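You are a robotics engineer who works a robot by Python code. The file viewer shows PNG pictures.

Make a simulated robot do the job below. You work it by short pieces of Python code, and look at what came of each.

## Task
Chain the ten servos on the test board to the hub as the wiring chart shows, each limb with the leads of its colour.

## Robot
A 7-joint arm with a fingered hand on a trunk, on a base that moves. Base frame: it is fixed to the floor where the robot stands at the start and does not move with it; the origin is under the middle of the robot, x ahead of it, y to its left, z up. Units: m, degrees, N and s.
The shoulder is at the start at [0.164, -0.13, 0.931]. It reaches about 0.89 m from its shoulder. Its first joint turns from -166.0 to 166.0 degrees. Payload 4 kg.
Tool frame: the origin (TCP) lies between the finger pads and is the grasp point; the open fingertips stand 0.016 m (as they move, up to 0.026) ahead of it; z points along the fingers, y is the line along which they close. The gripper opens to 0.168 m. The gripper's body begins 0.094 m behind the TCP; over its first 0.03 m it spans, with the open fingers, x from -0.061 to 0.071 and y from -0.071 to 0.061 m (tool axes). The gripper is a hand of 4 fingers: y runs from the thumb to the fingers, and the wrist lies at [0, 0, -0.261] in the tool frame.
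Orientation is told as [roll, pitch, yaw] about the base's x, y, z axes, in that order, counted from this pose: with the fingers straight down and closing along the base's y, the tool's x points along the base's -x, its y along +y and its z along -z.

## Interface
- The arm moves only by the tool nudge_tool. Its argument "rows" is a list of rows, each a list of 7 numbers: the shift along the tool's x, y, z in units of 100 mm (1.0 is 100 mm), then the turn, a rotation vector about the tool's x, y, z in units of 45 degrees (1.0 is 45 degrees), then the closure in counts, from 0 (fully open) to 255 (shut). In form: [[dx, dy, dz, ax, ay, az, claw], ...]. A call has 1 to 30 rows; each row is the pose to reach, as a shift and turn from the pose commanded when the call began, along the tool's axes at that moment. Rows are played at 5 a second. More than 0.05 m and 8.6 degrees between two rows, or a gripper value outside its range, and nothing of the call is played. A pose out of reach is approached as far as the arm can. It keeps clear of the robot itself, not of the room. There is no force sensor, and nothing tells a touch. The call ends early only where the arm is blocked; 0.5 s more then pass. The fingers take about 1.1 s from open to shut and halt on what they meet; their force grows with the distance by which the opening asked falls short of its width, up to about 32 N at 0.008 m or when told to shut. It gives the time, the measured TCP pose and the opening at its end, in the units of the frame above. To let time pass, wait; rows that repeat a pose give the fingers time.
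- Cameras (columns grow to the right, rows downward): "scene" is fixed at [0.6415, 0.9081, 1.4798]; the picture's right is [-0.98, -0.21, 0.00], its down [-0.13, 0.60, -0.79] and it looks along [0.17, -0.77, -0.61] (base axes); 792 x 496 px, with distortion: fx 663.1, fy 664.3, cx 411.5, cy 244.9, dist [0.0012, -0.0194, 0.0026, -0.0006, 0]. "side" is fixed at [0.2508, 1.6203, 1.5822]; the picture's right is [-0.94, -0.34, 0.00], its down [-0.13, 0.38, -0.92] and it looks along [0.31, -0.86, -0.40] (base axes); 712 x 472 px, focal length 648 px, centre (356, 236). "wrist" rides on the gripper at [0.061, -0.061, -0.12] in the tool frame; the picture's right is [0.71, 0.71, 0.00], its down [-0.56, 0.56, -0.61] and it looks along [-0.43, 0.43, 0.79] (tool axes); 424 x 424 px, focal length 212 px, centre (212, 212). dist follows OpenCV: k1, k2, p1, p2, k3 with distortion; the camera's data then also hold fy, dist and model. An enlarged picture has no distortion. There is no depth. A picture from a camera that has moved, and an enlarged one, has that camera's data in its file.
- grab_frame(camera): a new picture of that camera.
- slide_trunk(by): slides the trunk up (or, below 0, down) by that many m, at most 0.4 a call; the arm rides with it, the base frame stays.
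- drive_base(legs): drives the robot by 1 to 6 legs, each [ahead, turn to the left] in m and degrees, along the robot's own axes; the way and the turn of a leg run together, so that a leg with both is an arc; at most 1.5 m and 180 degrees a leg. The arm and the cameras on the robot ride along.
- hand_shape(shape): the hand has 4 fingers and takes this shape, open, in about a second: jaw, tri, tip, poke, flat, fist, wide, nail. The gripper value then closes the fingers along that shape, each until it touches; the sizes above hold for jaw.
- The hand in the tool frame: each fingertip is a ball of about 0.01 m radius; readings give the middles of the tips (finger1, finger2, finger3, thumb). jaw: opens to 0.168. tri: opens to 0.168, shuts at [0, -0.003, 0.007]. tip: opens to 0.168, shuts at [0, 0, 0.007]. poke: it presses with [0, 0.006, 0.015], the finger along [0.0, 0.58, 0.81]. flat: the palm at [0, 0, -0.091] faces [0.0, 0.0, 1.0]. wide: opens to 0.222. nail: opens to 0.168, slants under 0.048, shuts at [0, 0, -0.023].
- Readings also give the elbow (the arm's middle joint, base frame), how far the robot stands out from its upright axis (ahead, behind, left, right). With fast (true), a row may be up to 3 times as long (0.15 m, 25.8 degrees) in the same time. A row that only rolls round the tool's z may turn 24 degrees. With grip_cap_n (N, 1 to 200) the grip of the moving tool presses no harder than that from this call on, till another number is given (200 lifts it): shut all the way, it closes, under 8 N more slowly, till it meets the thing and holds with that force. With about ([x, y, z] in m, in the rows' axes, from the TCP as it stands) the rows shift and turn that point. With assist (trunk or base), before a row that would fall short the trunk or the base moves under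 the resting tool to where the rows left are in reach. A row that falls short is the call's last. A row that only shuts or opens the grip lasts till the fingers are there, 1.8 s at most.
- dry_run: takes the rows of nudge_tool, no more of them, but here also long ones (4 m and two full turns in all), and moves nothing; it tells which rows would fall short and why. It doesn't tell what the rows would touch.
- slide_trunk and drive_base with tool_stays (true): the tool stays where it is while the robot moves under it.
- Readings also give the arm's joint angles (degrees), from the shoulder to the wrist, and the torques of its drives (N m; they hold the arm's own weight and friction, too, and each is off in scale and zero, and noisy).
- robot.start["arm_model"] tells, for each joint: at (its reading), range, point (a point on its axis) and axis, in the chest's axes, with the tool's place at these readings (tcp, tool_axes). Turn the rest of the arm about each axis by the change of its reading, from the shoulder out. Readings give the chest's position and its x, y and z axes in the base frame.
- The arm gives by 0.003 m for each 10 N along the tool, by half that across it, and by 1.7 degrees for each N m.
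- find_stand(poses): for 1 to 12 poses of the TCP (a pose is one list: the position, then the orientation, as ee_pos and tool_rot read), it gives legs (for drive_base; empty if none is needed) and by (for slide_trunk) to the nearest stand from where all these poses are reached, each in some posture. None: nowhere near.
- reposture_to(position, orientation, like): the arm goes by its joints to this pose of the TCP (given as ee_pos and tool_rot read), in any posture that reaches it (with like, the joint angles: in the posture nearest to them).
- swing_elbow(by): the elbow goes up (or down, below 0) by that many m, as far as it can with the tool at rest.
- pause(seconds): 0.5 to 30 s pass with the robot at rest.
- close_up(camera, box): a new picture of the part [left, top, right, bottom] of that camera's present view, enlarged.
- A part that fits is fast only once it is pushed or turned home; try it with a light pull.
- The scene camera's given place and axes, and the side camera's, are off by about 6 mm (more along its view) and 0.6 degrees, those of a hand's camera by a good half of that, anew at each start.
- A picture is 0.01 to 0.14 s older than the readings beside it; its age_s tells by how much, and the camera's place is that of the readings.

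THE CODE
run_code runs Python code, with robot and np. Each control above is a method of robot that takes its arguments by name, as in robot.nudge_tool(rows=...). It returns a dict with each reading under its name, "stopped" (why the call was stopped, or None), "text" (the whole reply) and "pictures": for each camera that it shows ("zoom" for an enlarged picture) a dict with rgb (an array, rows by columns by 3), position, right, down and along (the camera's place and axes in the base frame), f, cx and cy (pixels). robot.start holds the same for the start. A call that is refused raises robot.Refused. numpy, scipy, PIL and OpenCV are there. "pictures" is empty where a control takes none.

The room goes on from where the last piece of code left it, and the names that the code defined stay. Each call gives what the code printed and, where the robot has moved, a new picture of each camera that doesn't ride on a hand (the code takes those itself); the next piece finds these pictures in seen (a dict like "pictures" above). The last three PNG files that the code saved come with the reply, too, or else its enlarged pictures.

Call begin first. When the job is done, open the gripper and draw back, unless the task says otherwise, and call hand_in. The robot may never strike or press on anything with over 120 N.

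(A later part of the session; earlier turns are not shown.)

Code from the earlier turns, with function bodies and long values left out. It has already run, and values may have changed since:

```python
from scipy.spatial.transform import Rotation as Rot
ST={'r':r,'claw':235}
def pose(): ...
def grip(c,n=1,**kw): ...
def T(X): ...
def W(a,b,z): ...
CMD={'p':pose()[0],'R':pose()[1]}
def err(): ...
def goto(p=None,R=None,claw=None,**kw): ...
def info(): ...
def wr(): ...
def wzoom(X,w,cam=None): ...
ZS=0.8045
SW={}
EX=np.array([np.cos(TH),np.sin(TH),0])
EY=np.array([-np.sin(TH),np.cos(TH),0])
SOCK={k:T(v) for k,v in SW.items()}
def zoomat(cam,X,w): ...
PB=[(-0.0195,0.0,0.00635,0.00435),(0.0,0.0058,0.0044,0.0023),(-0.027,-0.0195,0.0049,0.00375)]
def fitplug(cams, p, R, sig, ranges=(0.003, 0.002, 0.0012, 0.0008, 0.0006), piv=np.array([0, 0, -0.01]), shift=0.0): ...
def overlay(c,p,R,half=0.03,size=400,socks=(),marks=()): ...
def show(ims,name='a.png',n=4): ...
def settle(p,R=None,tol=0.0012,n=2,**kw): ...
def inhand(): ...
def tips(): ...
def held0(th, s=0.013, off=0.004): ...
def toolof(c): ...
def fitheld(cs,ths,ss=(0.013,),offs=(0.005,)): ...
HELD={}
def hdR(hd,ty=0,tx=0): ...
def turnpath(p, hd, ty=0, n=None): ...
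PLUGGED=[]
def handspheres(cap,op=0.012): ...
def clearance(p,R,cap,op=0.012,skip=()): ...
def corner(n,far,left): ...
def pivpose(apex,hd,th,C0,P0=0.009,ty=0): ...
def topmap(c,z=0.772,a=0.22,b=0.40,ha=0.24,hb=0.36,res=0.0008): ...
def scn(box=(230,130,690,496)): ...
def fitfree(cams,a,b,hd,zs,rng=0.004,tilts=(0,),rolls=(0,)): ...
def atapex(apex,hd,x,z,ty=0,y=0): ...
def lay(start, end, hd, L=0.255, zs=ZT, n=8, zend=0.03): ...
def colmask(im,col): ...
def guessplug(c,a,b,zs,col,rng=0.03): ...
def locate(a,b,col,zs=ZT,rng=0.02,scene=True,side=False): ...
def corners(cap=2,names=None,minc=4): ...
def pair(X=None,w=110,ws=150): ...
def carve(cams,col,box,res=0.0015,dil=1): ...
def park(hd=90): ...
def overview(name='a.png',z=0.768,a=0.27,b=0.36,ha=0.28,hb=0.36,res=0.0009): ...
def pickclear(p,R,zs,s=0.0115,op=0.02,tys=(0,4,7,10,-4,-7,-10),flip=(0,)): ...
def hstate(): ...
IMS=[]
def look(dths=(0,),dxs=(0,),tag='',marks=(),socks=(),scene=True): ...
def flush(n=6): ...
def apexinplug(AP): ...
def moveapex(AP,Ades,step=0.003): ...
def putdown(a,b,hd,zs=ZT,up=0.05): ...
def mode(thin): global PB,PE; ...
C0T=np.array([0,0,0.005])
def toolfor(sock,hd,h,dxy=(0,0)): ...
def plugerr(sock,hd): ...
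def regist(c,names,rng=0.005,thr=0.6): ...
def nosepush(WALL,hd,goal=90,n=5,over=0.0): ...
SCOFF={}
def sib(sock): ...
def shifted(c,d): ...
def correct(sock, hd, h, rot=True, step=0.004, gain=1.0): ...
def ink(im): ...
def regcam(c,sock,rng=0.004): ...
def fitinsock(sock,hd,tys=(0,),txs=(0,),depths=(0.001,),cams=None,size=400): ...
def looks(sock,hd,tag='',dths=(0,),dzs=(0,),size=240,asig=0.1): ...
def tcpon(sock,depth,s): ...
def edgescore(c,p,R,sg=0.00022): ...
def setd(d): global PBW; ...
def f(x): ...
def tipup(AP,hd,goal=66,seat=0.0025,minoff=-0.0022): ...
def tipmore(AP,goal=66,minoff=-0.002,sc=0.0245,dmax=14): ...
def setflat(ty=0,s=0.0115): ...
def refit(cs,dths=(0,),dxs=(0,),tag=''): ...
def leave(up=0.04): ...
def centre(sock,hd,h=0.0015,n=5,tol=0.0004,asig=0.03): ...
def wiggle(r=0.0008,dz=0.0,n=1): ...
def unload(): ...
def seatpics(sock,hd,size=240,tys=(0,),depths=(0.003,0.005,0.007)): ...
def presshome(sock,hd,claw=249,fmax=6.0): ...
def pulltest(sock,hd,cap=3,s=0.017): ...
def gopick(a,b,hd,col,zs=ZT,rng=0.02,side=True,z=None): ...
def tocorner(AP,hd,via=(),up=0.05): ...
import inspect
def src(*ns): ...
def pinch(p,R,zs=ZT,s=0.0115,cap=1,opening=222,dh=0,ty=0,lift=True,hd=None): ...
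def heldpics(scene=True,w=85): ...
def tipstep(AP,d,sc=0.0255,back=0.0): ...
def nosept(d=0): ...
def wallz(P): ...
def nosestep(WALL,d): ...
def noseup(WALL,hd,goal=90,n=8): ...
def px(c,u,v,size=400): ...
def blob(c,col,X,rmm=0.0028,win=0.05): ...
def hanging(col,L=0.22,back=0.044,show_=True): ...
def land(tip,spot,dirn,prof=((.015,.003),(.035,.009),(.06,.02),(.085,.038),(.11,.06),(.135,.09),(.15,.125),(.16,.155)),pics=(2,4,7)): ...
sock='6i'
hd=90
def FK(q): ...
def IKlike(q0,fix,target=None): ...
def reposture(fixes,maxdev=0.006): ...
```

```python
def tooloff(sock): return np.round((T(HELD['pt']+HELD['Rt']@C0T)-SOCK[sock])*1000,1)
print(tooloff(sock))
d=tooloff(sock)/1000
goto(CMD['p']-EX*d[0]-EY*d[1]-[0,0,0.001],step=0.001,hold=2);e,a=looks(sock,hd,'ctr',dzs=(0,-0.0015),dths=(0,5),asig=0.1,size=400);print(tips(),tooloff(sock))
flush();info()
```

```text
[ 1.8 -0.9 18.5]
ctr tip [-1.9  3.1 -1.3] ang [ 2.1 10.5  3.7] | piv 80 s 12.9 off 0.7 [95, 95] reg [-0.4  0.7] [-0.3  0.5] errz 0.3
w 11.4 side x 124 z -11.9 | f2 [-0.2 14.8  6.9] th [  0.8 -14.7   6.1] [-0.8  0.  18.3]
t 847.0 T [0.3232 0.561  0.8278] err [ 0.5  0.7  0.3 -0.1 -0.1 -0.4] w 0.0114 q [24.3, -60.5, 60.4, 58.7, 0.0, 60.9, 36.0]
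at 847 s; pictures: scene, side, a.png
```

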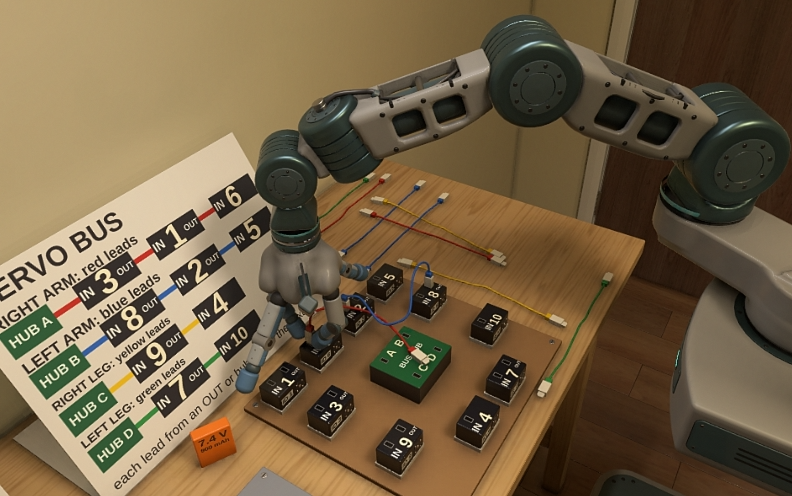

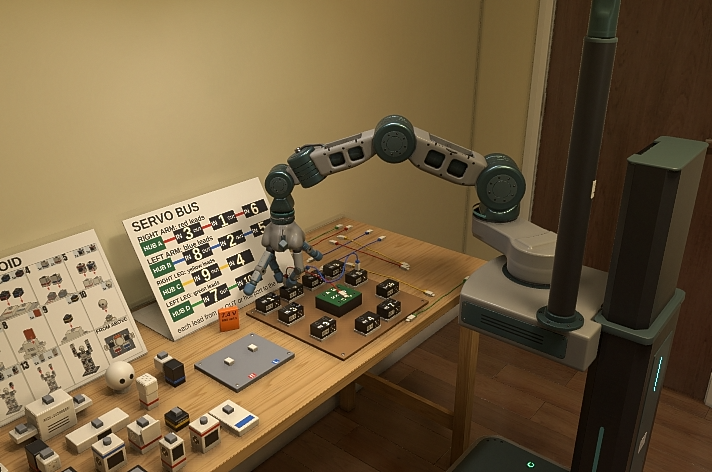

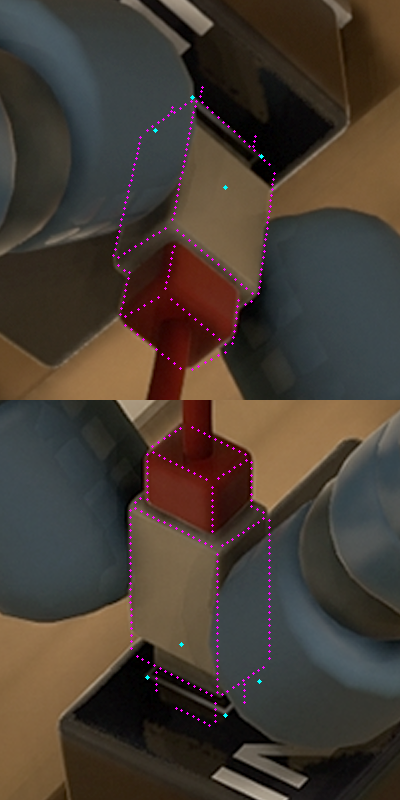

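```python
grip(255,2,grip_cap_n=1);print(tips())
p,R=fitinsock(sock,hd,tys=(3,7,11),txs=(0,3),depths=(-0.001,0,0.001),size=500)
c=zoomat('side',SW[sock]+[0,0,0.012],80);I=IMS.pop();show(I+[overlay(c,p,R,size=500,half=0.022,socks=[sock])],n=3)
```

```text
w 8.8 side x 123 z -11.5 | f2 [-0.2 13.8  6.5] th [  0.6 -14.9   7.2]
insock tip [ 0.3  0.  -1.2] ang [-4.2  3.9  0.5] | piv 86 s 12.5 off 1.4 y 0.2 [81, 96]
at 848 s; pictures: scene, side, a.png
```

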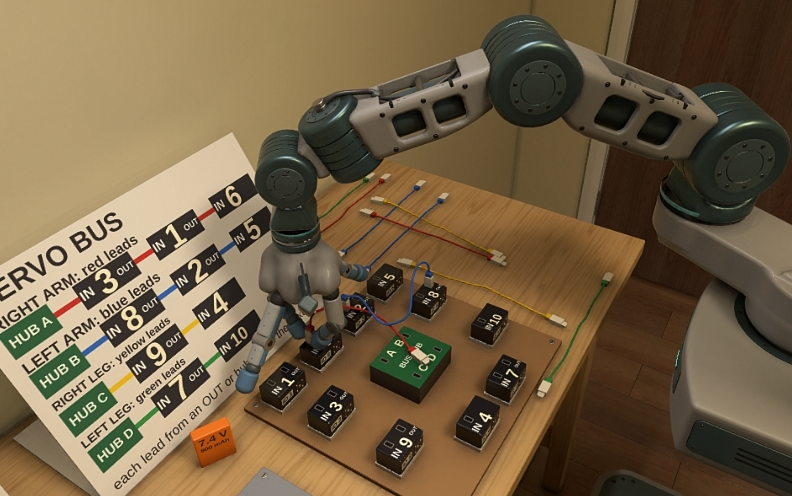

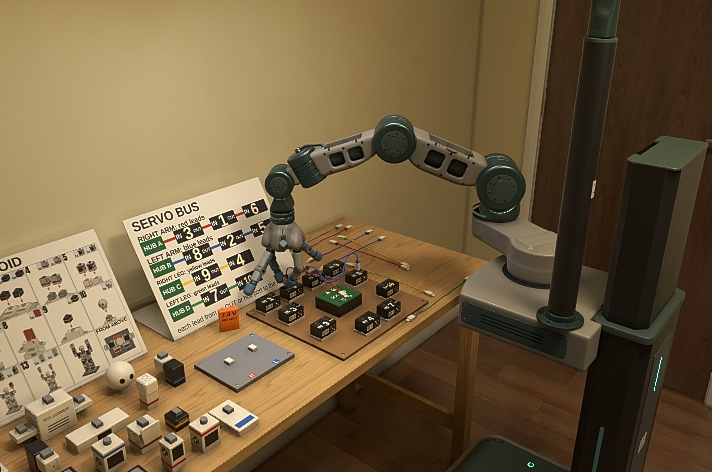

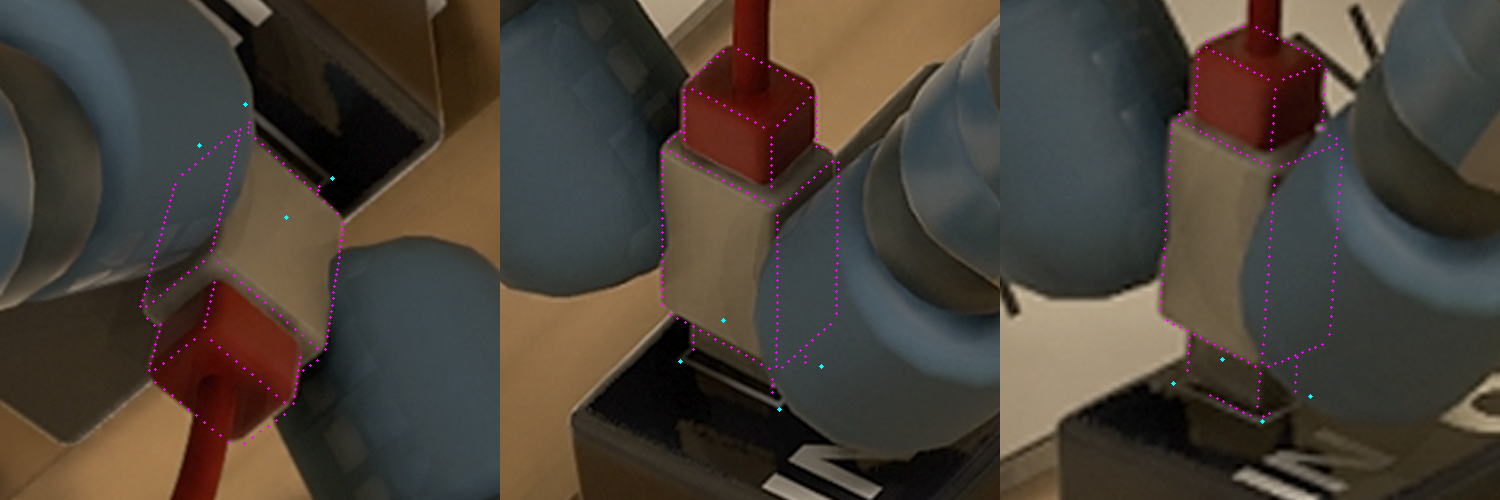

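```python
SDOFF={}
def cams3(sock,X=None):
    X=SW[sock]+[0,0,0.012] if X is None else X
    c0=wr();cw=wzoom(X,105,c0);cs=zoomat('scene',X,125);cd=zoomat('side',X,100)
    dw=regcam(wzoom(SW[sock],150,c0),sock);ds=regcam(cs,sock,0.003)
    if ds is not None and ST['regv']>0.2: SCOFF[sock]=ds
    dd=regcam(cd,sock,0.003)
    if dd is not None and ST['regv']>0.15: SDOFF[sock]=dd
    ST['dw']=dw
    return [shifted(cw,dw if dw is not None else np.zeros(3)),shifted(cs,SCOFF.get(sock,np.zeros(3))),shifted(cd,SDOFF.get(sock,np.zeros(3)))]
def see(sock,hd,tag='',dths=(0,),dzs=(0,),size=240,asig=0.1,insock=False):
    p,R=pose();cams=cams3(sock,p+R@[0.004,0,0.012])
    pt,Rt=toolof(cams[0]);best=None;starts=[]
    for dth in dths:
      for dz in dzs:
        Q=Rot.from_euler('y',-dth,degrees=True).as_matrix();p,R=C0T+Q@(HELD['p']-C0T),Q@HELD['R'];p=p-R[:,2]*dz
        starts.append((pt+Rt@p,Rt@R))
    if insock:
        z=(starts[0][0]+starts[0][1][:,2]*0.007)[2]-ZS
        for dz in dzs: starts.append((SW[sock]+[0,0,z+dz+0.007],hdR(hd)))
    for p,R in starts:
        o=fitplug(cams,p,R,[0.002,0.002,0.002]+[asig]*3,ranges=(0.0018,0.0012,0.0008,0.0006),shift=0.0004)
        if best is None or sum(o[2])>sum(best[2]): best=o
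    p,R,q,x=best
    HELD['p'],HELD['R'],HELD['q'],HELD['pt'],HELD['Rt']=Rt.T@(p-pt),Rt.T@R,q,pt,Rt
    h=hstate();tip=p+R[:,2]*0.007;e=T(tip)-SOCK[sock];a=Rot.from_matrix(hdR(hd).T@R).as_rotvec(degrees=True)
    print(tag,'tip',np.round(e*1000,1),'ang',np.round(a,1),'| piv %.0f s %.1f off %.1f'%(h[0],h[1]*1000,h[2]*1000),q,'errz %.1f w %.1f'%(err()[2],ST['r']['grip_width']*1000),'' if ST['dw'] is not None else 'NOREG')
    IMS.append([overlay(c,p,R,size=size,half=0.022,socks=[sock]) for c in cams]);ST['cs']=cams
    return e,a
def flush(n=6):
    I=IMS[-n:];IMS.clear()
    if I:
        k=max(len(i) for i in I);show([i[min(j,len(i)-1)] for j in range(k) for i in I],n=len(I))
def plumb(sock,gain=1.0,dz=0):
    # move the hand so that the gripped point of the plug gets over the socket
    p=HELD['pt']+HELD['Rt']@HELD['p'];R=HELD['Rt']@HELD['R'];G=p-R[:,2]*hstate()[1]
    d=(SW[sock]-G)*[1,1,0]*gain;goto(CMD['p']+d-[0,0,dz],step=0.001,hold=1);return d
grip(255,3,grip_cap_n=4)
e,a=see(sock,hd,'held',insock=True);plumb(sock,dz=0.001);e,a=see(sock,hd,'plumb',insock=True)
grip(255,4,grip_cap_n=25)
for i in range(3):
    plumb(sock,0.6,dz=0.002);e,a=see(sock,hd,'push',dzs=(0,0.0015),insock=True)
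    if e[2]<-0.0045 or hstate()[1]<0.008 or err()[2]>5: break
flush(6);print(SDOFF,tips())
```

```text
held tip [ 0.   0.4 -0.6] ang [-3.1  4.   1.3] | piv 86 s 11.5 off 1.0 [82, 76, 78] errz -0.1 w 9.0 
plumb tip [-0.1  0.3 -0.5] ang [-1.   1.4  1.1] | piv 89 s 10.4 off 0.6 [84, 68, 84] errz 0.0 w 8.9 
push tip [-0.5  0.7 -0.2] ang [1.5 1.2 2. ] | piv 89 s 8.8 off 0.2 [70, 61, 77] errz 1.0 w 9.6 
push tip [-0.4  0.6 -1.1] ang [3.7 0.2 1.1] | piv 90 s 8.9 off 0.4 [67, 70, 72] errz 1.6 w 9.7 
push tip [-0.7  0.5 -1.2] ang [3.3 1.2 0.9] | piv 89 s 8.7 off 0.3 [68, 66, 68] errz 3.2 w 10.1 
{'6i': array([-0.0003,  0.0005,  0.    ])} w 10.1 side x 98 z 3.7 | f2 [ 0.1 12.1  6. ] th [ -0.3 -12.2   5.8]
at 854 s; pictures: scene, side, a.png
```

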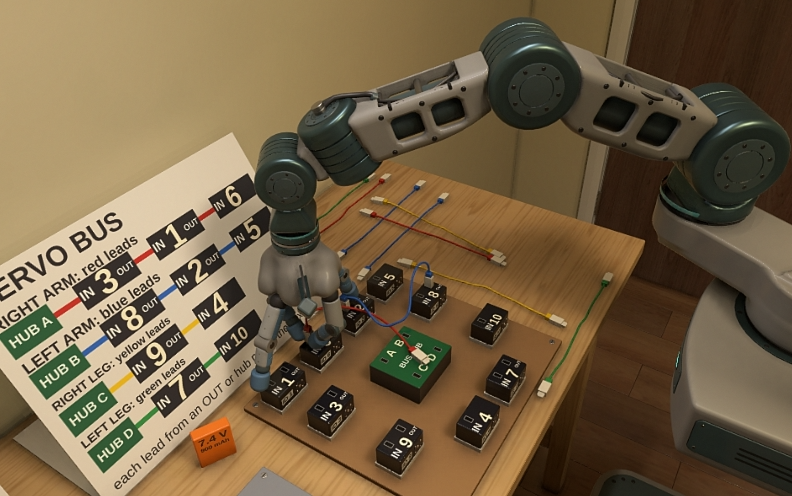

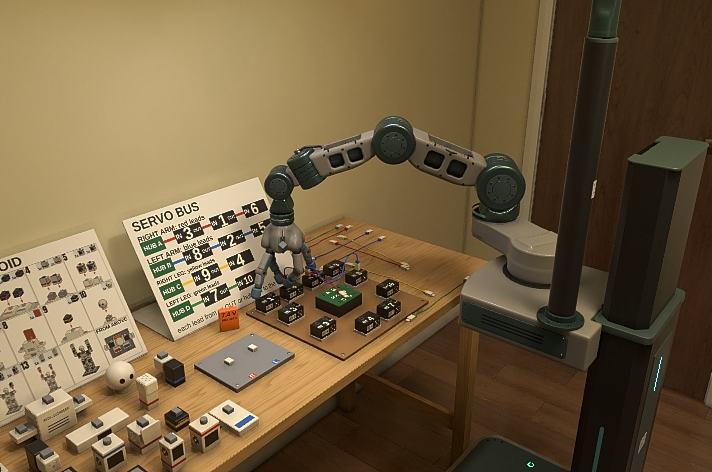

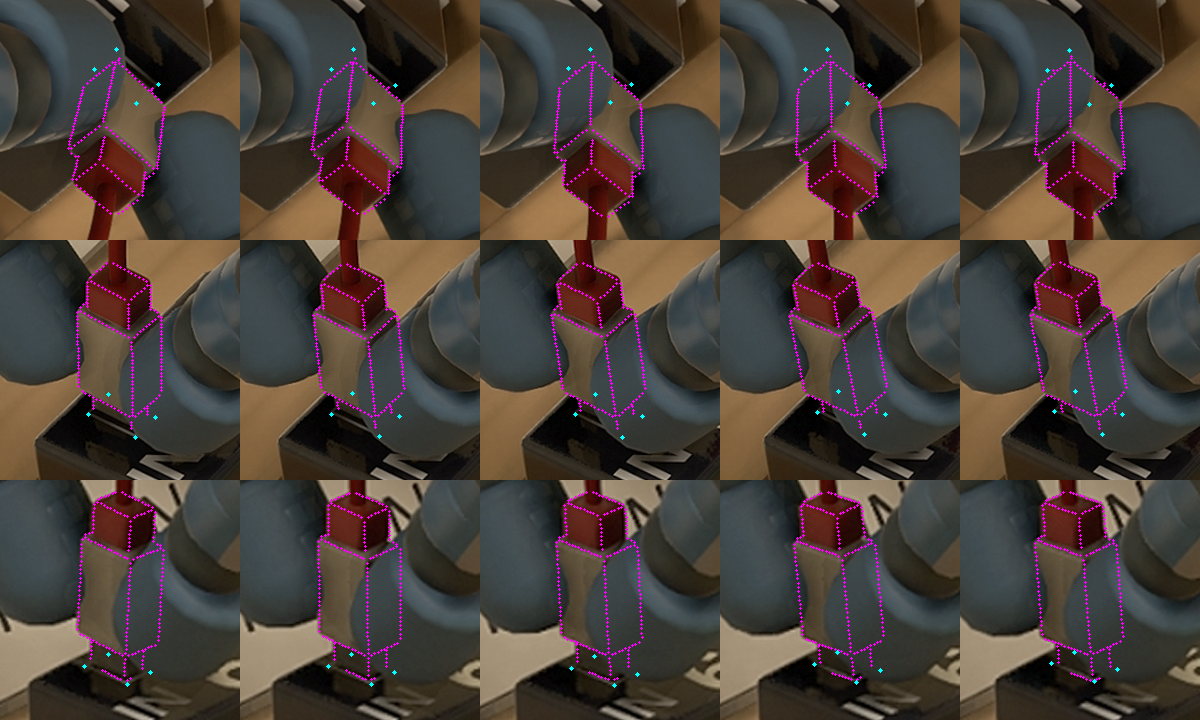

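```python
for i in range(3):
    goto(CMD['p']-(e[0]*EX+e[1]*EY)*0.7,step=0.001)
    wiggle(0.0009,0.0012);e,a=see(sock,hd,'push',dzs=(0,0.0015),insock=True,size=300);print('    ',tooloff(sock),np.round(err(),1),ST['r']['joint torques'][1:6])
    if e[2]<-0.0042 or hstate()[1]<0.006 or err()[2]>6: break
flush(6);print(tips())
```

```text
push tip [-0.6  0.5 -1.3] ang [3.1 0.5 1.2] | piv 90 s 8.3 off 0.3 [81, 64, 60] errz 4.7 w 10.2 
     [ 0.7  0.6 14. ] [ 0.8  0.9  4.7 -0.2 -0.1 -0.4] [0.93, -14.98, -2.76, 0.37, -0.28]
push tip [-0.8  0.4 -1.6] ang [3.6 1.3 1.5] | piv 89 s 9.0 off 0.6 [73, 69, 65] errz 5.5 w 10.2 
     [ 0.4  0.7 14.3] [ 0.3  1.1  5.5 -0.1  0.1 -0.4] [1.81, -13.87, -2.63, 0.57, -0.28]
push tip [-1.4  0.4 -3.4] ang [5.8 2.2 1.9] | piv 88 s 8.2 off 0.2 [69, 67, 63] errz 3.6 w 10.1 
     [ 0.9 -0.  11.7] [-0.3  1.4  3.6 -0.  -0.  -0.3] [1.27, -15.53, -3.52, 0.41, -0.51]
w 10.1 side x 98 z 3.7 | f2 [ 0.1 12.1  6. ] th [ -0.3 -12.2   5.8]
at 860 s; pictures: scene, side, a.png
```

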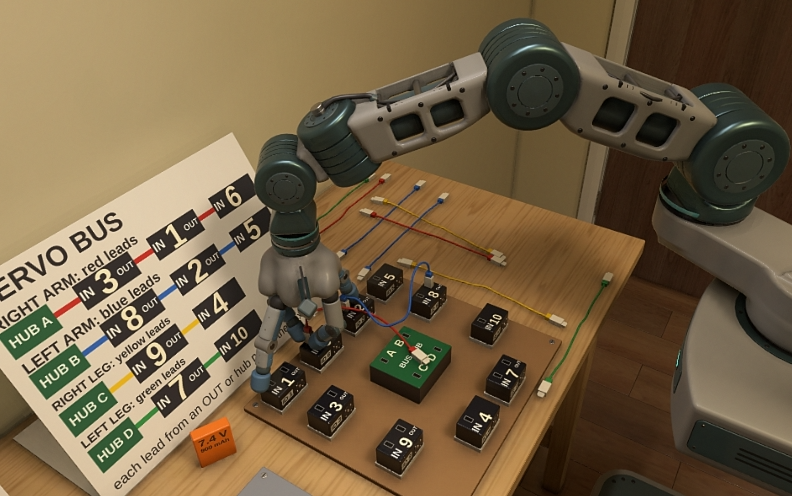

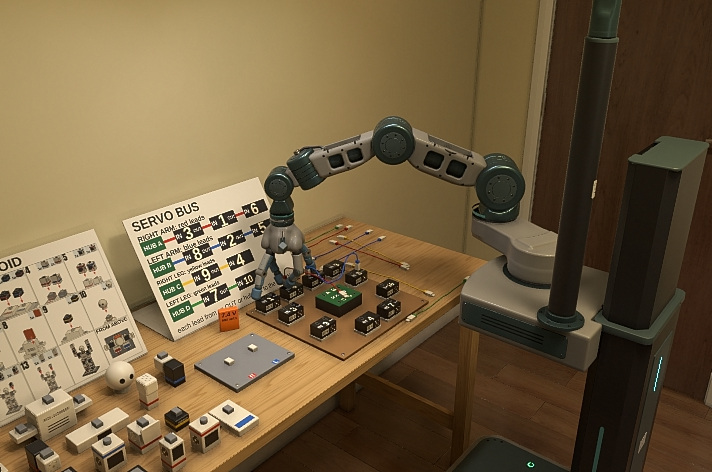

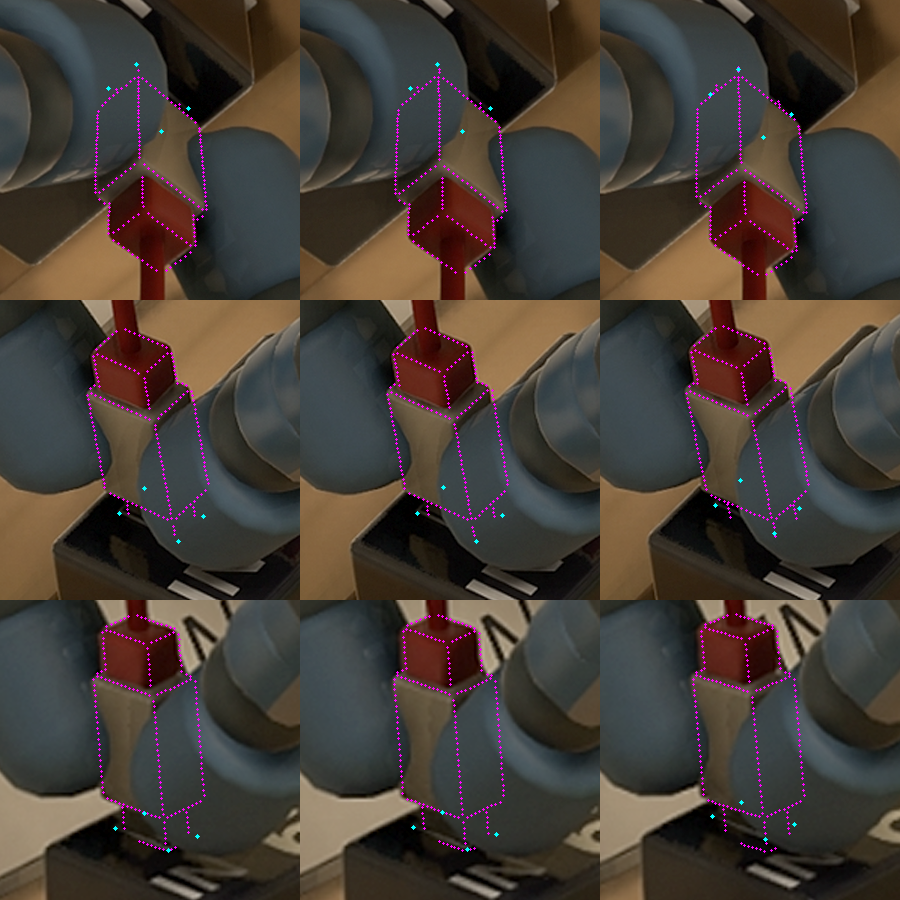

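```python
goto(CMD['p']-EX*0.0012,step=0.001)
wiggle(0.0006,0.0025);e,a=see(sock,hd,'push',dzs=(0,0.0015),insock=True,size=300);print('    ',tooloff(sock),np.round(err(),1),ST['r']['joint torques'][1:6])
unload();grip(236,3,grip_cap_n=1);e,a=see(sock,hd,'loose',dzs=(0,0.0015),insock=True,size=300);print(ST['r']['joint torques'][1:6])
flush(6);print(tips())
```

```text
push tip [-3.1  1.6 -5.1] ang [6.1 3.4 3. ] | piv 86 s 8.2 off 0.0 [71, 70, 61] errz 5.2 w 10.1 NOREG
     [-0.8  0.7 10. ] [ 0.2  1.1  5.2 -0.1 -0.2 -0.4] [1.28, -15.05, -2.94, 0.37, -0.08]
loose tip [-0.8  0.4 -6. ] ang [3.9 4.1 0.7] | piv 86 s 10.7 off 0.1 [99, 92, 89] errz 1.9 w 12.6 
[0.94, -17.92, -3.88, 0.08, 0.32]
w 12.6 side x 124 z -11.7 | f2 [ 0.4 16.7  6.4] th [  0.2 -15.6   7.3]
at 864 s; pictures: scene, side, a.png
```

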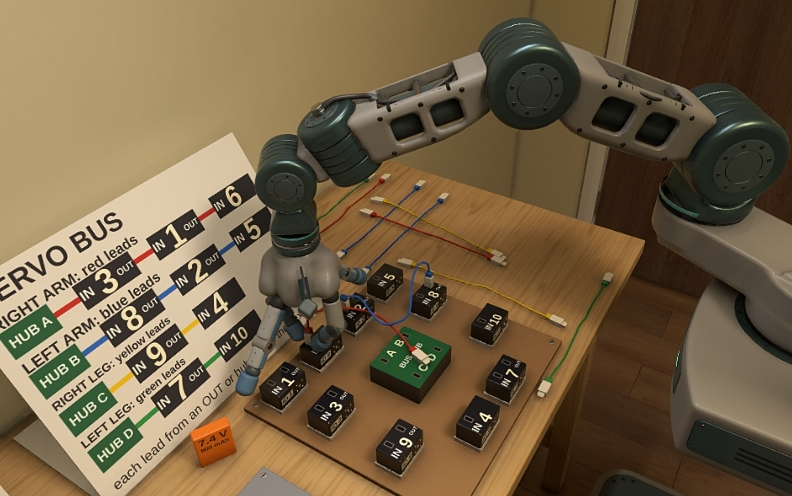

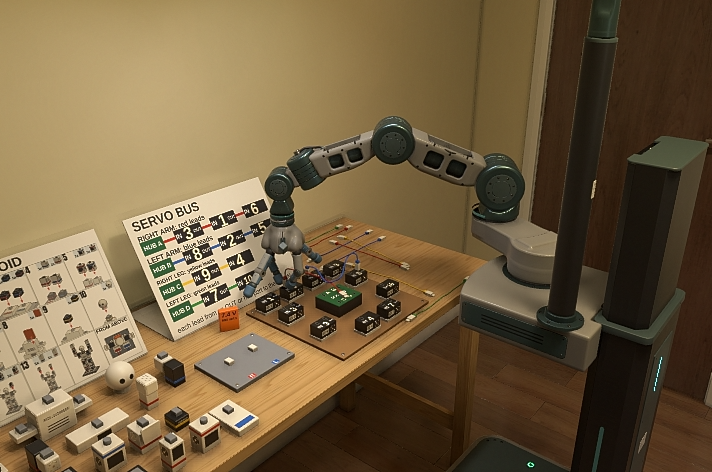

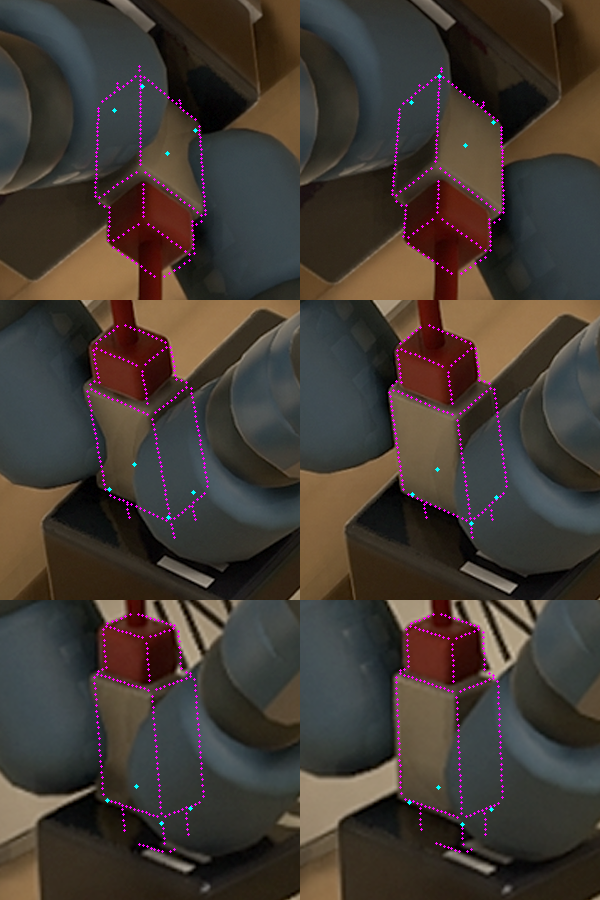

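```python
def seatpics(sock,hd,size=240,tys=(0,),depths=(0.003,0.005,0.007)):
    p,R=fitinsock(sock,hd,tys=tys,depths=depths,size=size,cams=cams3(sock));return p,R,ZS-(p+R[:,2]*0.007)[2]
grip(215,1);goto(CMD['p']+[0,0,0.014],step=0.006,hold=1)
dep=presshome(sock,hd,fmax=5.0);print('depth',dep);flush(4)
```

```text
insock tip [-0.4  0.4 -6.4] ang [2.8 4.  0.9] | piv 86 s 22.3 off 0.0 y 0.1 [115, 112, 116]
w 7.2 side x 122 z -10.2 | f2 [-0.3 11.   5.8] th [  0.5 -11.3   6.2]
insock tip [-0.3  0.2 -6.4] ang [1.4 2.8 1.6] | piv 87 s 39.1 off -0.5 y 0.7 [74, 93, 102]
   z 0.8463 errz 0.3 w 6.1 side x 116 z -5.8 | f2 [-0.1 10.2  6. ] th [  0.5 -11.3   6.2] [-20.18, -5.15]
   z 0.8450 errz 1.0 w 5.3 side x 116 z -5.8 | f2 [-0.1 10.2  6. ] th [  0.5 -11.3   6.2] [-19.9, -4.78]
   z 0.8441 errz 2.1 w 5.3 side x 116 z -5.8 | f2 [-0.2  8.8  4.8] th [  0.5 -11.3   6.2] [-18.4, -4.34]
   z 0.8437 errz 3.7 w 4.4 side x 118 z -6.2 | f2 [-1.   8.9  6.6] th [-0.2 -9.7  6.4] [-16.79, -3.65]
   z 0.8418 errz 3.8 w 4.9 side x 117 z -6.5 | f2 [ 0.3 10.   4.6] th [-0.2 -9.7  6.4] [-15.22, -2.84]
   z 0.8416 errz 5.6 w 4.7 side x 117 z -6.5 | f2 [ 0.3 10.   4.6] th [-0.2 -9.7  6.4] [-13.67, -1.79]
insock tip [-0.1  0.1 -6.4] ang [-2.4 -1.1  1.4] | piv 91 s 30.9 off -1.4 y 2.2 [54, 83, 89]
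insock tip [-0.   0.3 -6.8] ang [-0.4  1.2  0.6] | piv 89 s 36.9 off -0.8 y 0.1 [114, 121, 110]
depth 0.006819389868691683
at 877 s; pictures: scene, side, a.png
```

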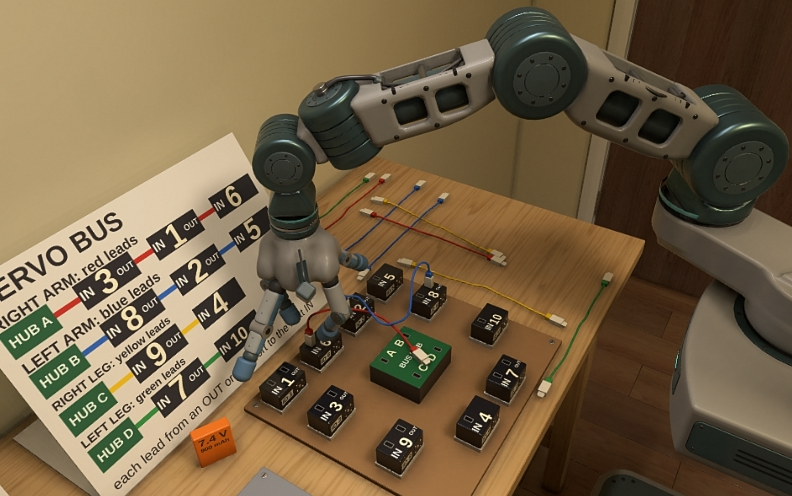

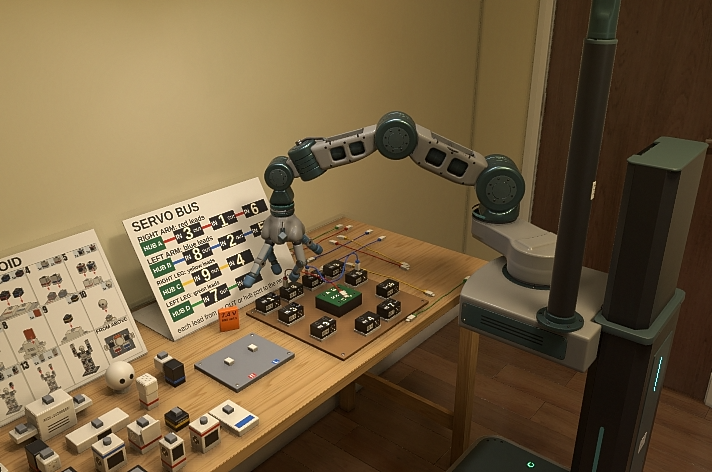

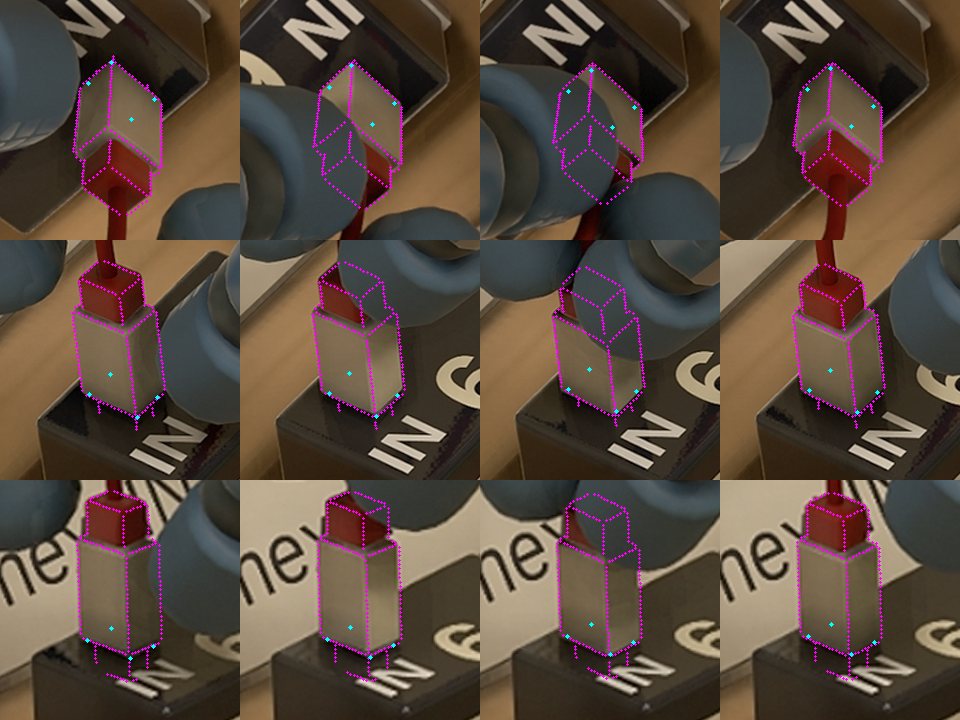

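```python
PLUGGED.append('6i')
goto(CMD['p']+[0,0,0.06],step=0.012,claw=200,hold=1)
p,R=gopick(0.178,0.510,182,'red',zs=ZS,z=0.875);info()
pickclear(p,R,ZS,s=0.013,tys=(0,-4))
```

```text
guess 1.40 0.1784 0.5040 156
centre [0.1778 0.5034 0.8086] heading 159.2 down 0.4 widthaxis az 69.2 el 0.3 [126, 142]
t 881.9 T [0.1857 0.5087 0.8743] err [-0.3 -1.6 -0.7  0.1  0.   0.1] w 0.0376 q [46.6, -90.9, 37.0, 89.3, 0.2, 53.8, -47.6]
0 {'rear': (15.2, 'plug2i'), 'pinch': (-0.0, 'hub'), 'front': (15.8, 's4')}
-4 {'rear': (17.1, 'plug2i'), 'pinch': (0.0, 'hub'), 'front': (7.5, 's4')}
at 882 s; pictures: scene, side, b.png
```

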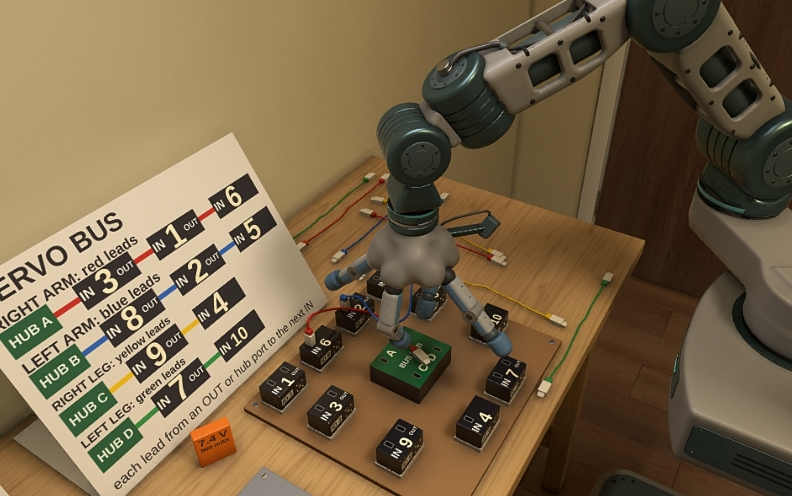

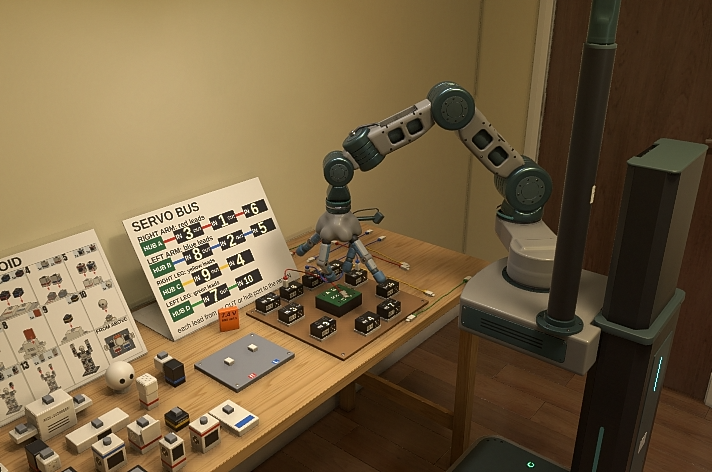

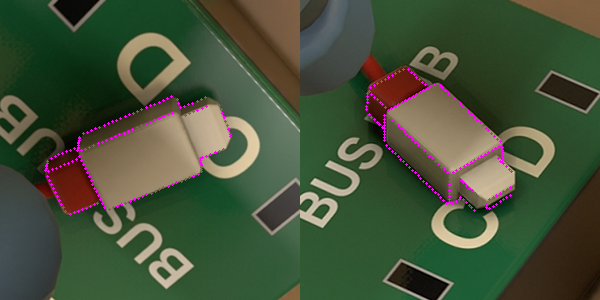

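```python
s_=inspect.getsource(pinch).replace("+[9])<0:","+[9])<-0.6:");exec(s_.replace('def pinch','def pinch_'));SRC={'pinch':s_};pinch=pinch_
pinch(p,R,zs=ZS,s=0.013,cap=1,opening=222)
AP=corner('s3',0,0);hd=225
print(clearance(AP-hdR(hd)@[-0.011,0,-0.004],hdR(hd),3))
tocorner(AP,hd,via=[(W(0.19,0.54,0.862),195)],up=0.025)
ST['reg']='3o';setflat(0,0.013)
settle(*atapex(AP,hd,-0.004,0.0235),tol=0.001,step=0.008)
look((0,10,-10),(0,-0.002),tag='over',marks=[AP]);print(ST['dw'],tips());flush();info()
```

```text
{'rear': (15.2, 'plug2i'), 'pinch': (-0.0, 'hub'), 'front': (15.8, 's4')}
pinch [ 1.2  1.2  2.3  0.1 -0.   0. ] contact z 0.8206 w 7.7 side x 123 z -12.1 | f2 [ 0.3 15.6  6.7] th [ -0.6 -13.4   7. ]
lifted w 8.3 side x 122 z -11.2 | f2 [ 0.3 15.6  6.7] th [ -0.6 -13.4   7. ]
{'rear': (np.float64(6.8), 's1'), 'pinch': (np.float64(8.0), 's3'), 'front': (np.float64(5.7), 'hub')}
over piv 0 s 12.6 off 10.8 lean 3 tw 1 y -1.9 [123, 0] w 8.3
[-0.0003 -0.001   0.    ] w 8.3 side x 122 z -11.2 | f2 [ 0.3 15.6  6.7] th [ -0.6 -13.4   7. ]
t 895.4 T [0.2181 0.6001 0.8281] err [ 1.1  0.3  0.1 -0.  -0.1 -0. ] w 0.0083 q [28.9, -77.3, 48.4, 77.0, -0.1, 54.5, -86.4]
at 895 s; pictures: scene, side, a.png
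```

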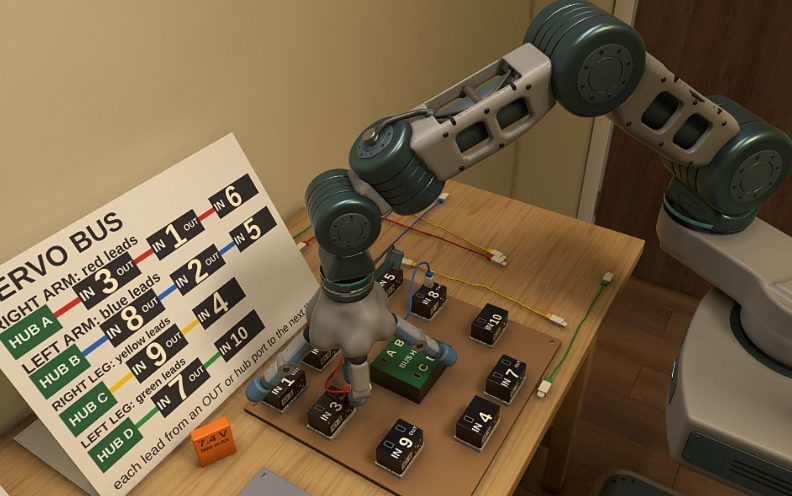

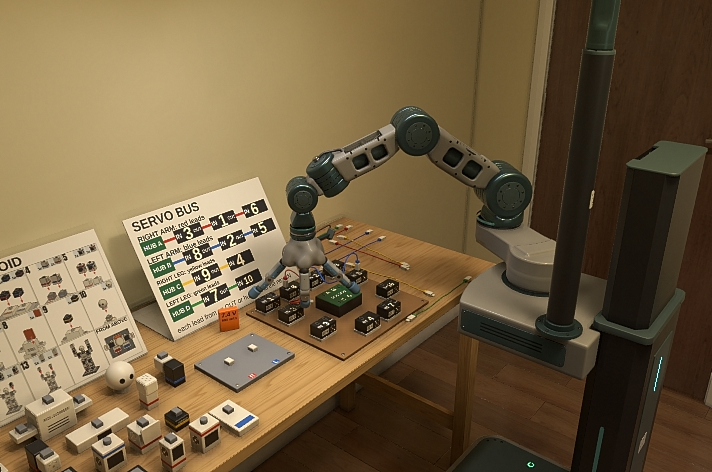

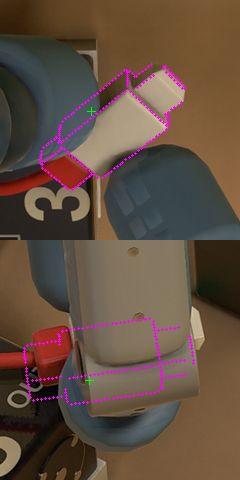

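```python
def look(dths=(0,),dxs=(0,),tag='',marks=(),socks=(),scene=True,size=220):
    p,R=pose();X=p+R@[0.004,0,0.012];k=ST.get('reg')
    if k: cs=cams3(k,X)
    else: cs=[wzoom(X,105),zoomat('scene',X,125),zoomat('side',X,100)]
    if not scene: cs=cs[:1]
    pt,Rt=toolof(cs[0]);res=[]
    for dth in dths:
      for dx in dxs:
        Q=Rot.from_euler('y',-dth,degrees=True).as_matrix()
        p,R=C0T+Q@(HELD['p']-C0T),Q@HELD['R'];p=p+R[:,0]*dx
        res.append(fitplug(cs,pt+Rt@p,Rt@R,[0.003,0.001,0.002,0.08,0.2,0.08],ranges=(0.0025,0.0015,0.001,0.0007),shift=0.0005 if k else 0.001))
    best=max(res,key=lambda o:o[2][0]*1.5+sum(o[2][1:]))
    p,R,q,x=fitplug(cs,best[0],best[1],[0.002,0.002,0.002,0.1,0.15,0.1],ranges=(0.001,0.0007,0.0006),shift=0.0005 if k else 0.001)
    HELD['p'],HELD['R'],HELD['q']=Rt.T@(p-pt),Rt.T@R,q;HELD['pt'],HELD['Rt']=pt,Rt
    h=hstate();print(tag,'piv %.0f s %.1f off %.1f lean %.0f tw %.0f y %.1f'%(h[0],h[1]*1000,h[2]*1000,h[3],h[4],h[5]*1000),q,'w %.1f'%(ST['r']['grip_width']*1000),'' if (not k or ST['dw'] is not None) else 'NOREG')
    IMS.append([overlay(c,p,R,size=size,half=0.025,marks=marks,socks=socks) for c in cs]);ST['cs']=cs
    return p,R
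look((0,8,-8),(0,0.002,0.004),tag='over',marks=[AP],size=350);print(np.round(apexinplug(AP)[1]*1000,1),SCOFF.get('3o'),SDOFF.get('3o'));show(IMS.pop(),n=3)
```

```text
over piv 4 s 14.1 off 9.3 lean 5 tw 1 y -1.1 [93, 41, 34] w 8.3 
[ -9.5  -1.3 -14.8] [-0.0005  0.0006  0.    ] [-0.0007  0.0006  0.    ]
at 895 s; pictures: a.png
```

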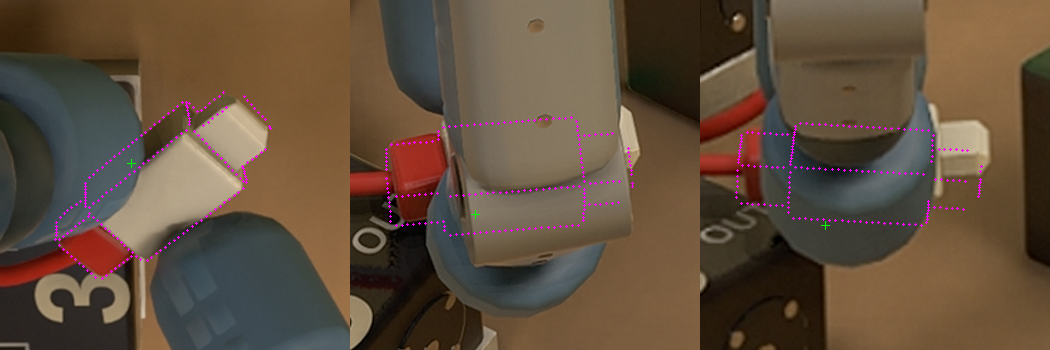

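```python
cs=ST['cs'];pt,Rt=toolof(cs[0]);res=[]
for th in (-10,-4,2):
    for off in (0.003,0.005,0.007,0.009):
        for s0 in (0.012,0.014):
            p,R=held0(th,s0,off-0.002);p=p+[0,0.001,0]
            o=fitplug(cs,pt+Rt@p,Rt@R,[0.002,0.001,0.002,0.08,0.1,0.08],ranges=(0.0015,0.001,0.0007),shift=0.0005);res.append(o)
res.sort(key=lambda o:-sum(o[2]))
for o in res[:6]:
    HELD['p'],HELD['R']=Rt.T@(o[0]-pt),Rt.T@o[1];print(np.round(np.array(hstate())*[1,1000,1000,1,1,1000],1),o[2])
p,R=res[0][:2];HELD['p'],HELD['R']=Rt.T@(p-pt),Rt.T@R
show([overlay(c,p,R,size=350,half=0.025,marks=[AP]) for c in cs],n=3)
```

```text
[-2.8 14.   7.4  0.7 -1.6 -0. ] [82, 44, 42]
[-1.9 13.2  9.1  1.5 -0.2 -0.9] [97, 39, 31]
[ 2.8 13.8  8.9  4.6  1.2 -0.9] [89, 40, 37]
[-2.3 13.9  7.5  0.8  1.1 -0.4] [87, 39, 37]
[ 1.4 13.9  8.5  3.6  1.3 -0.8] [86, 36, 40]
[-5.4 13.2  8.4 -0.4 -0.1 -0.7] [76, 38, 47]
at 895 s; pictures: a.png
```

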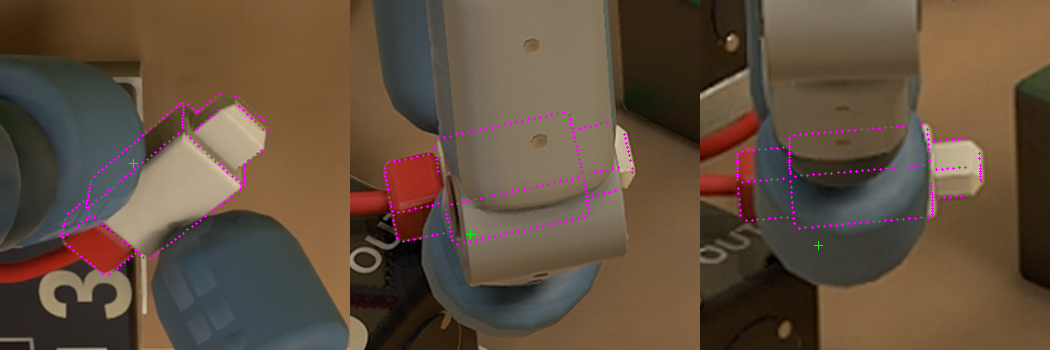

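```python
def look(dths=(0,),dxs=(0,),tag='',marks=(),socks=(),scene=True,size=200):
    p,R=pose();X=p+R@[0.004,0,0.012];k=ST.get('reg')
    if k: cs=cams3(k,X)
    else: cs=[wzoom(X,105),zoomat('scene',X,125),zoomat('side',X,100)]
    if not scene: cs=cs[:1]
    pt,Rt=toolof(cs[0]);res=[]
    for dth in dths:
      for dx in dxs:
        Q=Rot.from_euler('y',-dth,degrees=True).as_matrix()
        p,R=C0T+Q@(HELD['p']-C0T),Q@HELD['R'];p=p+R[:,0]*dx
        G=p+R[:,2]*((C0T-p)@R[:,2]);p=p-[0,0.6*(G[1]-0.0004),0]
        res.append(fitplug(cs,pt+Rt@p,Rt@R,[0.002,0.0008,0.002,0.07,0.15,0.07],ranges=(0.002,0.0013,0.0009,0.0007),shift=0.0005 if k else 0.001))
    p,R,q,x=max(res,key=lambda o:o[2][0]+1.3*sum(o[2][1:]))
    HELD['p'],HELD['R'],HELD['q']=Rt.T@(p-pt),Rt.T@R,q;HELD['pt'],HELD['Rt']=pt,Rt
    h=hstate();print(tag,'piv %.0f s %.1f off %.1f lean %.0f tw %.0f y %.1f'%(h[0],h[1]*1000,h[2]*1000,h[3],h[4],h[5]*1000),q,'w %.1f'%(ST['r']['grip_width']*1000),'' if (not k or ST['dw'] is not None) else 'NOREG',end=' ')
    if len(marks): print('apex',np.round(apexinplug(marks[0])[1]*1000,1),end='')
    print()
    IMS.append([overlay(c,p,R,size=size,half=0.025,marks=marks,socks=socks) for c in cs]);ST['cs']=cs
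    return p,R
RT2=50e-6
def pushstep(AP,sc,push=0.0025):
    th,s_,off=hstate()[:3];L=sc-s_;hx=PB[0][3] if sc<0.02 else PB[2][3]
    d=push/(L+RT2/L);slip=RT2/L*d;Q=Rot.from_euler('y',-d).as_matrix()
    Ap=apexinplug(AP)[1]
    if abs(-Ap[2]-sc)>0.0025:   # first get there without touching
        A0=HELD['p']+HELD['R']@[min(Ap[0],-PB[0][3]-0.0008),Ap[1],Ap[2]];A1=HELD['p']+HELD['R']@[-PB[0][3]-0.0008,0,-sc]
        A=HELD['Rt'].T@(AP-HELD['pt']);c0=CMD['p'].copy();goto(c0+HELD['Rt']@(A-A0));goto(c0+HELD['Rt']@(A-A1),step=0.004)
    else: A=HELD['Rt'].T@(AP-HELD['pt']);c0=CMD['p'].copy()
    Ad=C0T+Q@(HELD['p']+HELD['R']@[-hx+slip,0,-sc]-C0T)
    goto(c0+HELD['Rt']@(A-Ad),step=0.002,hold=1)
    d=np.degrees(d);look((d*0.3,d*1.2),(0,slip*1.3+0.0005),marks=[AP],tag='push %.0f'%(sc*1000))
    if HELD['q'][0]<45: raise RuntimeError('plug lost?')
def tip2(AP,goal=42,n=10):
    for i in range(n):
        th,s_,off=hstate()[:3]
        if (th>=goal and off<0.0017) or th>66 or (off<-0.0003 and th>28): break
        cap=1 if off>0.0052 else (2 if off>0.0035 else 3)
        if cap>ST.get('cap',1): grip(255,2,grip_cap_n=cap)
        ST['cap']=max(cap,ST.get('cap',1))
        if off>0.0038-0.00000*th and th<35: pushstep(AP,min(s_+0.0035,0.018),0.0023)
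        else: pushstep(AP,0.0255,0.003)
HELD['pt'],HELD['Rt']=pt,Rt;ST['cap']=1
try: tip2(AP)
finally: flush(9)
```

```text
push 17 piv 9 s 14.8 off 5.5 lean -0 tw -5 y 0.4 [77, 43, 67] w 8.4  apex [ -4.6   0.2 -18.3]
push 18 piv 18 s 15.5 off 5.3 lean 4 tw -2 y -0.8 [83, 43, 44] w 8.3  apex [ -0.8  -1.6 -17.6]
push 18 piv 18 s 15.6 off 3.5 lean 4 tw -3 y 0.2 [86, 47, 51] w 8.3  apex [ -4.9   2.  -18.9]
push 26 piv 27 s 15.5 off 2.4 lean 4 tw -3 y 0.6 [83, 54, 40] w 8.2  apex [ -3.9   0.2 -25.8]
push 26 piv 47 s 14.9 off 1.9 lean 4 tw -2 y 0.0 [81, 37, 22] w 7.5  apex [ -4.2  -0.9 -24.5]
push 26 piv 63 s 14.2 off 1.1 lean 2 tw 1 y 0.0 [70, 29, 22] w 7.5  apex [ -5.1   1.3 -23.6]
at 904 s; pictures: scene, side, a.png
```

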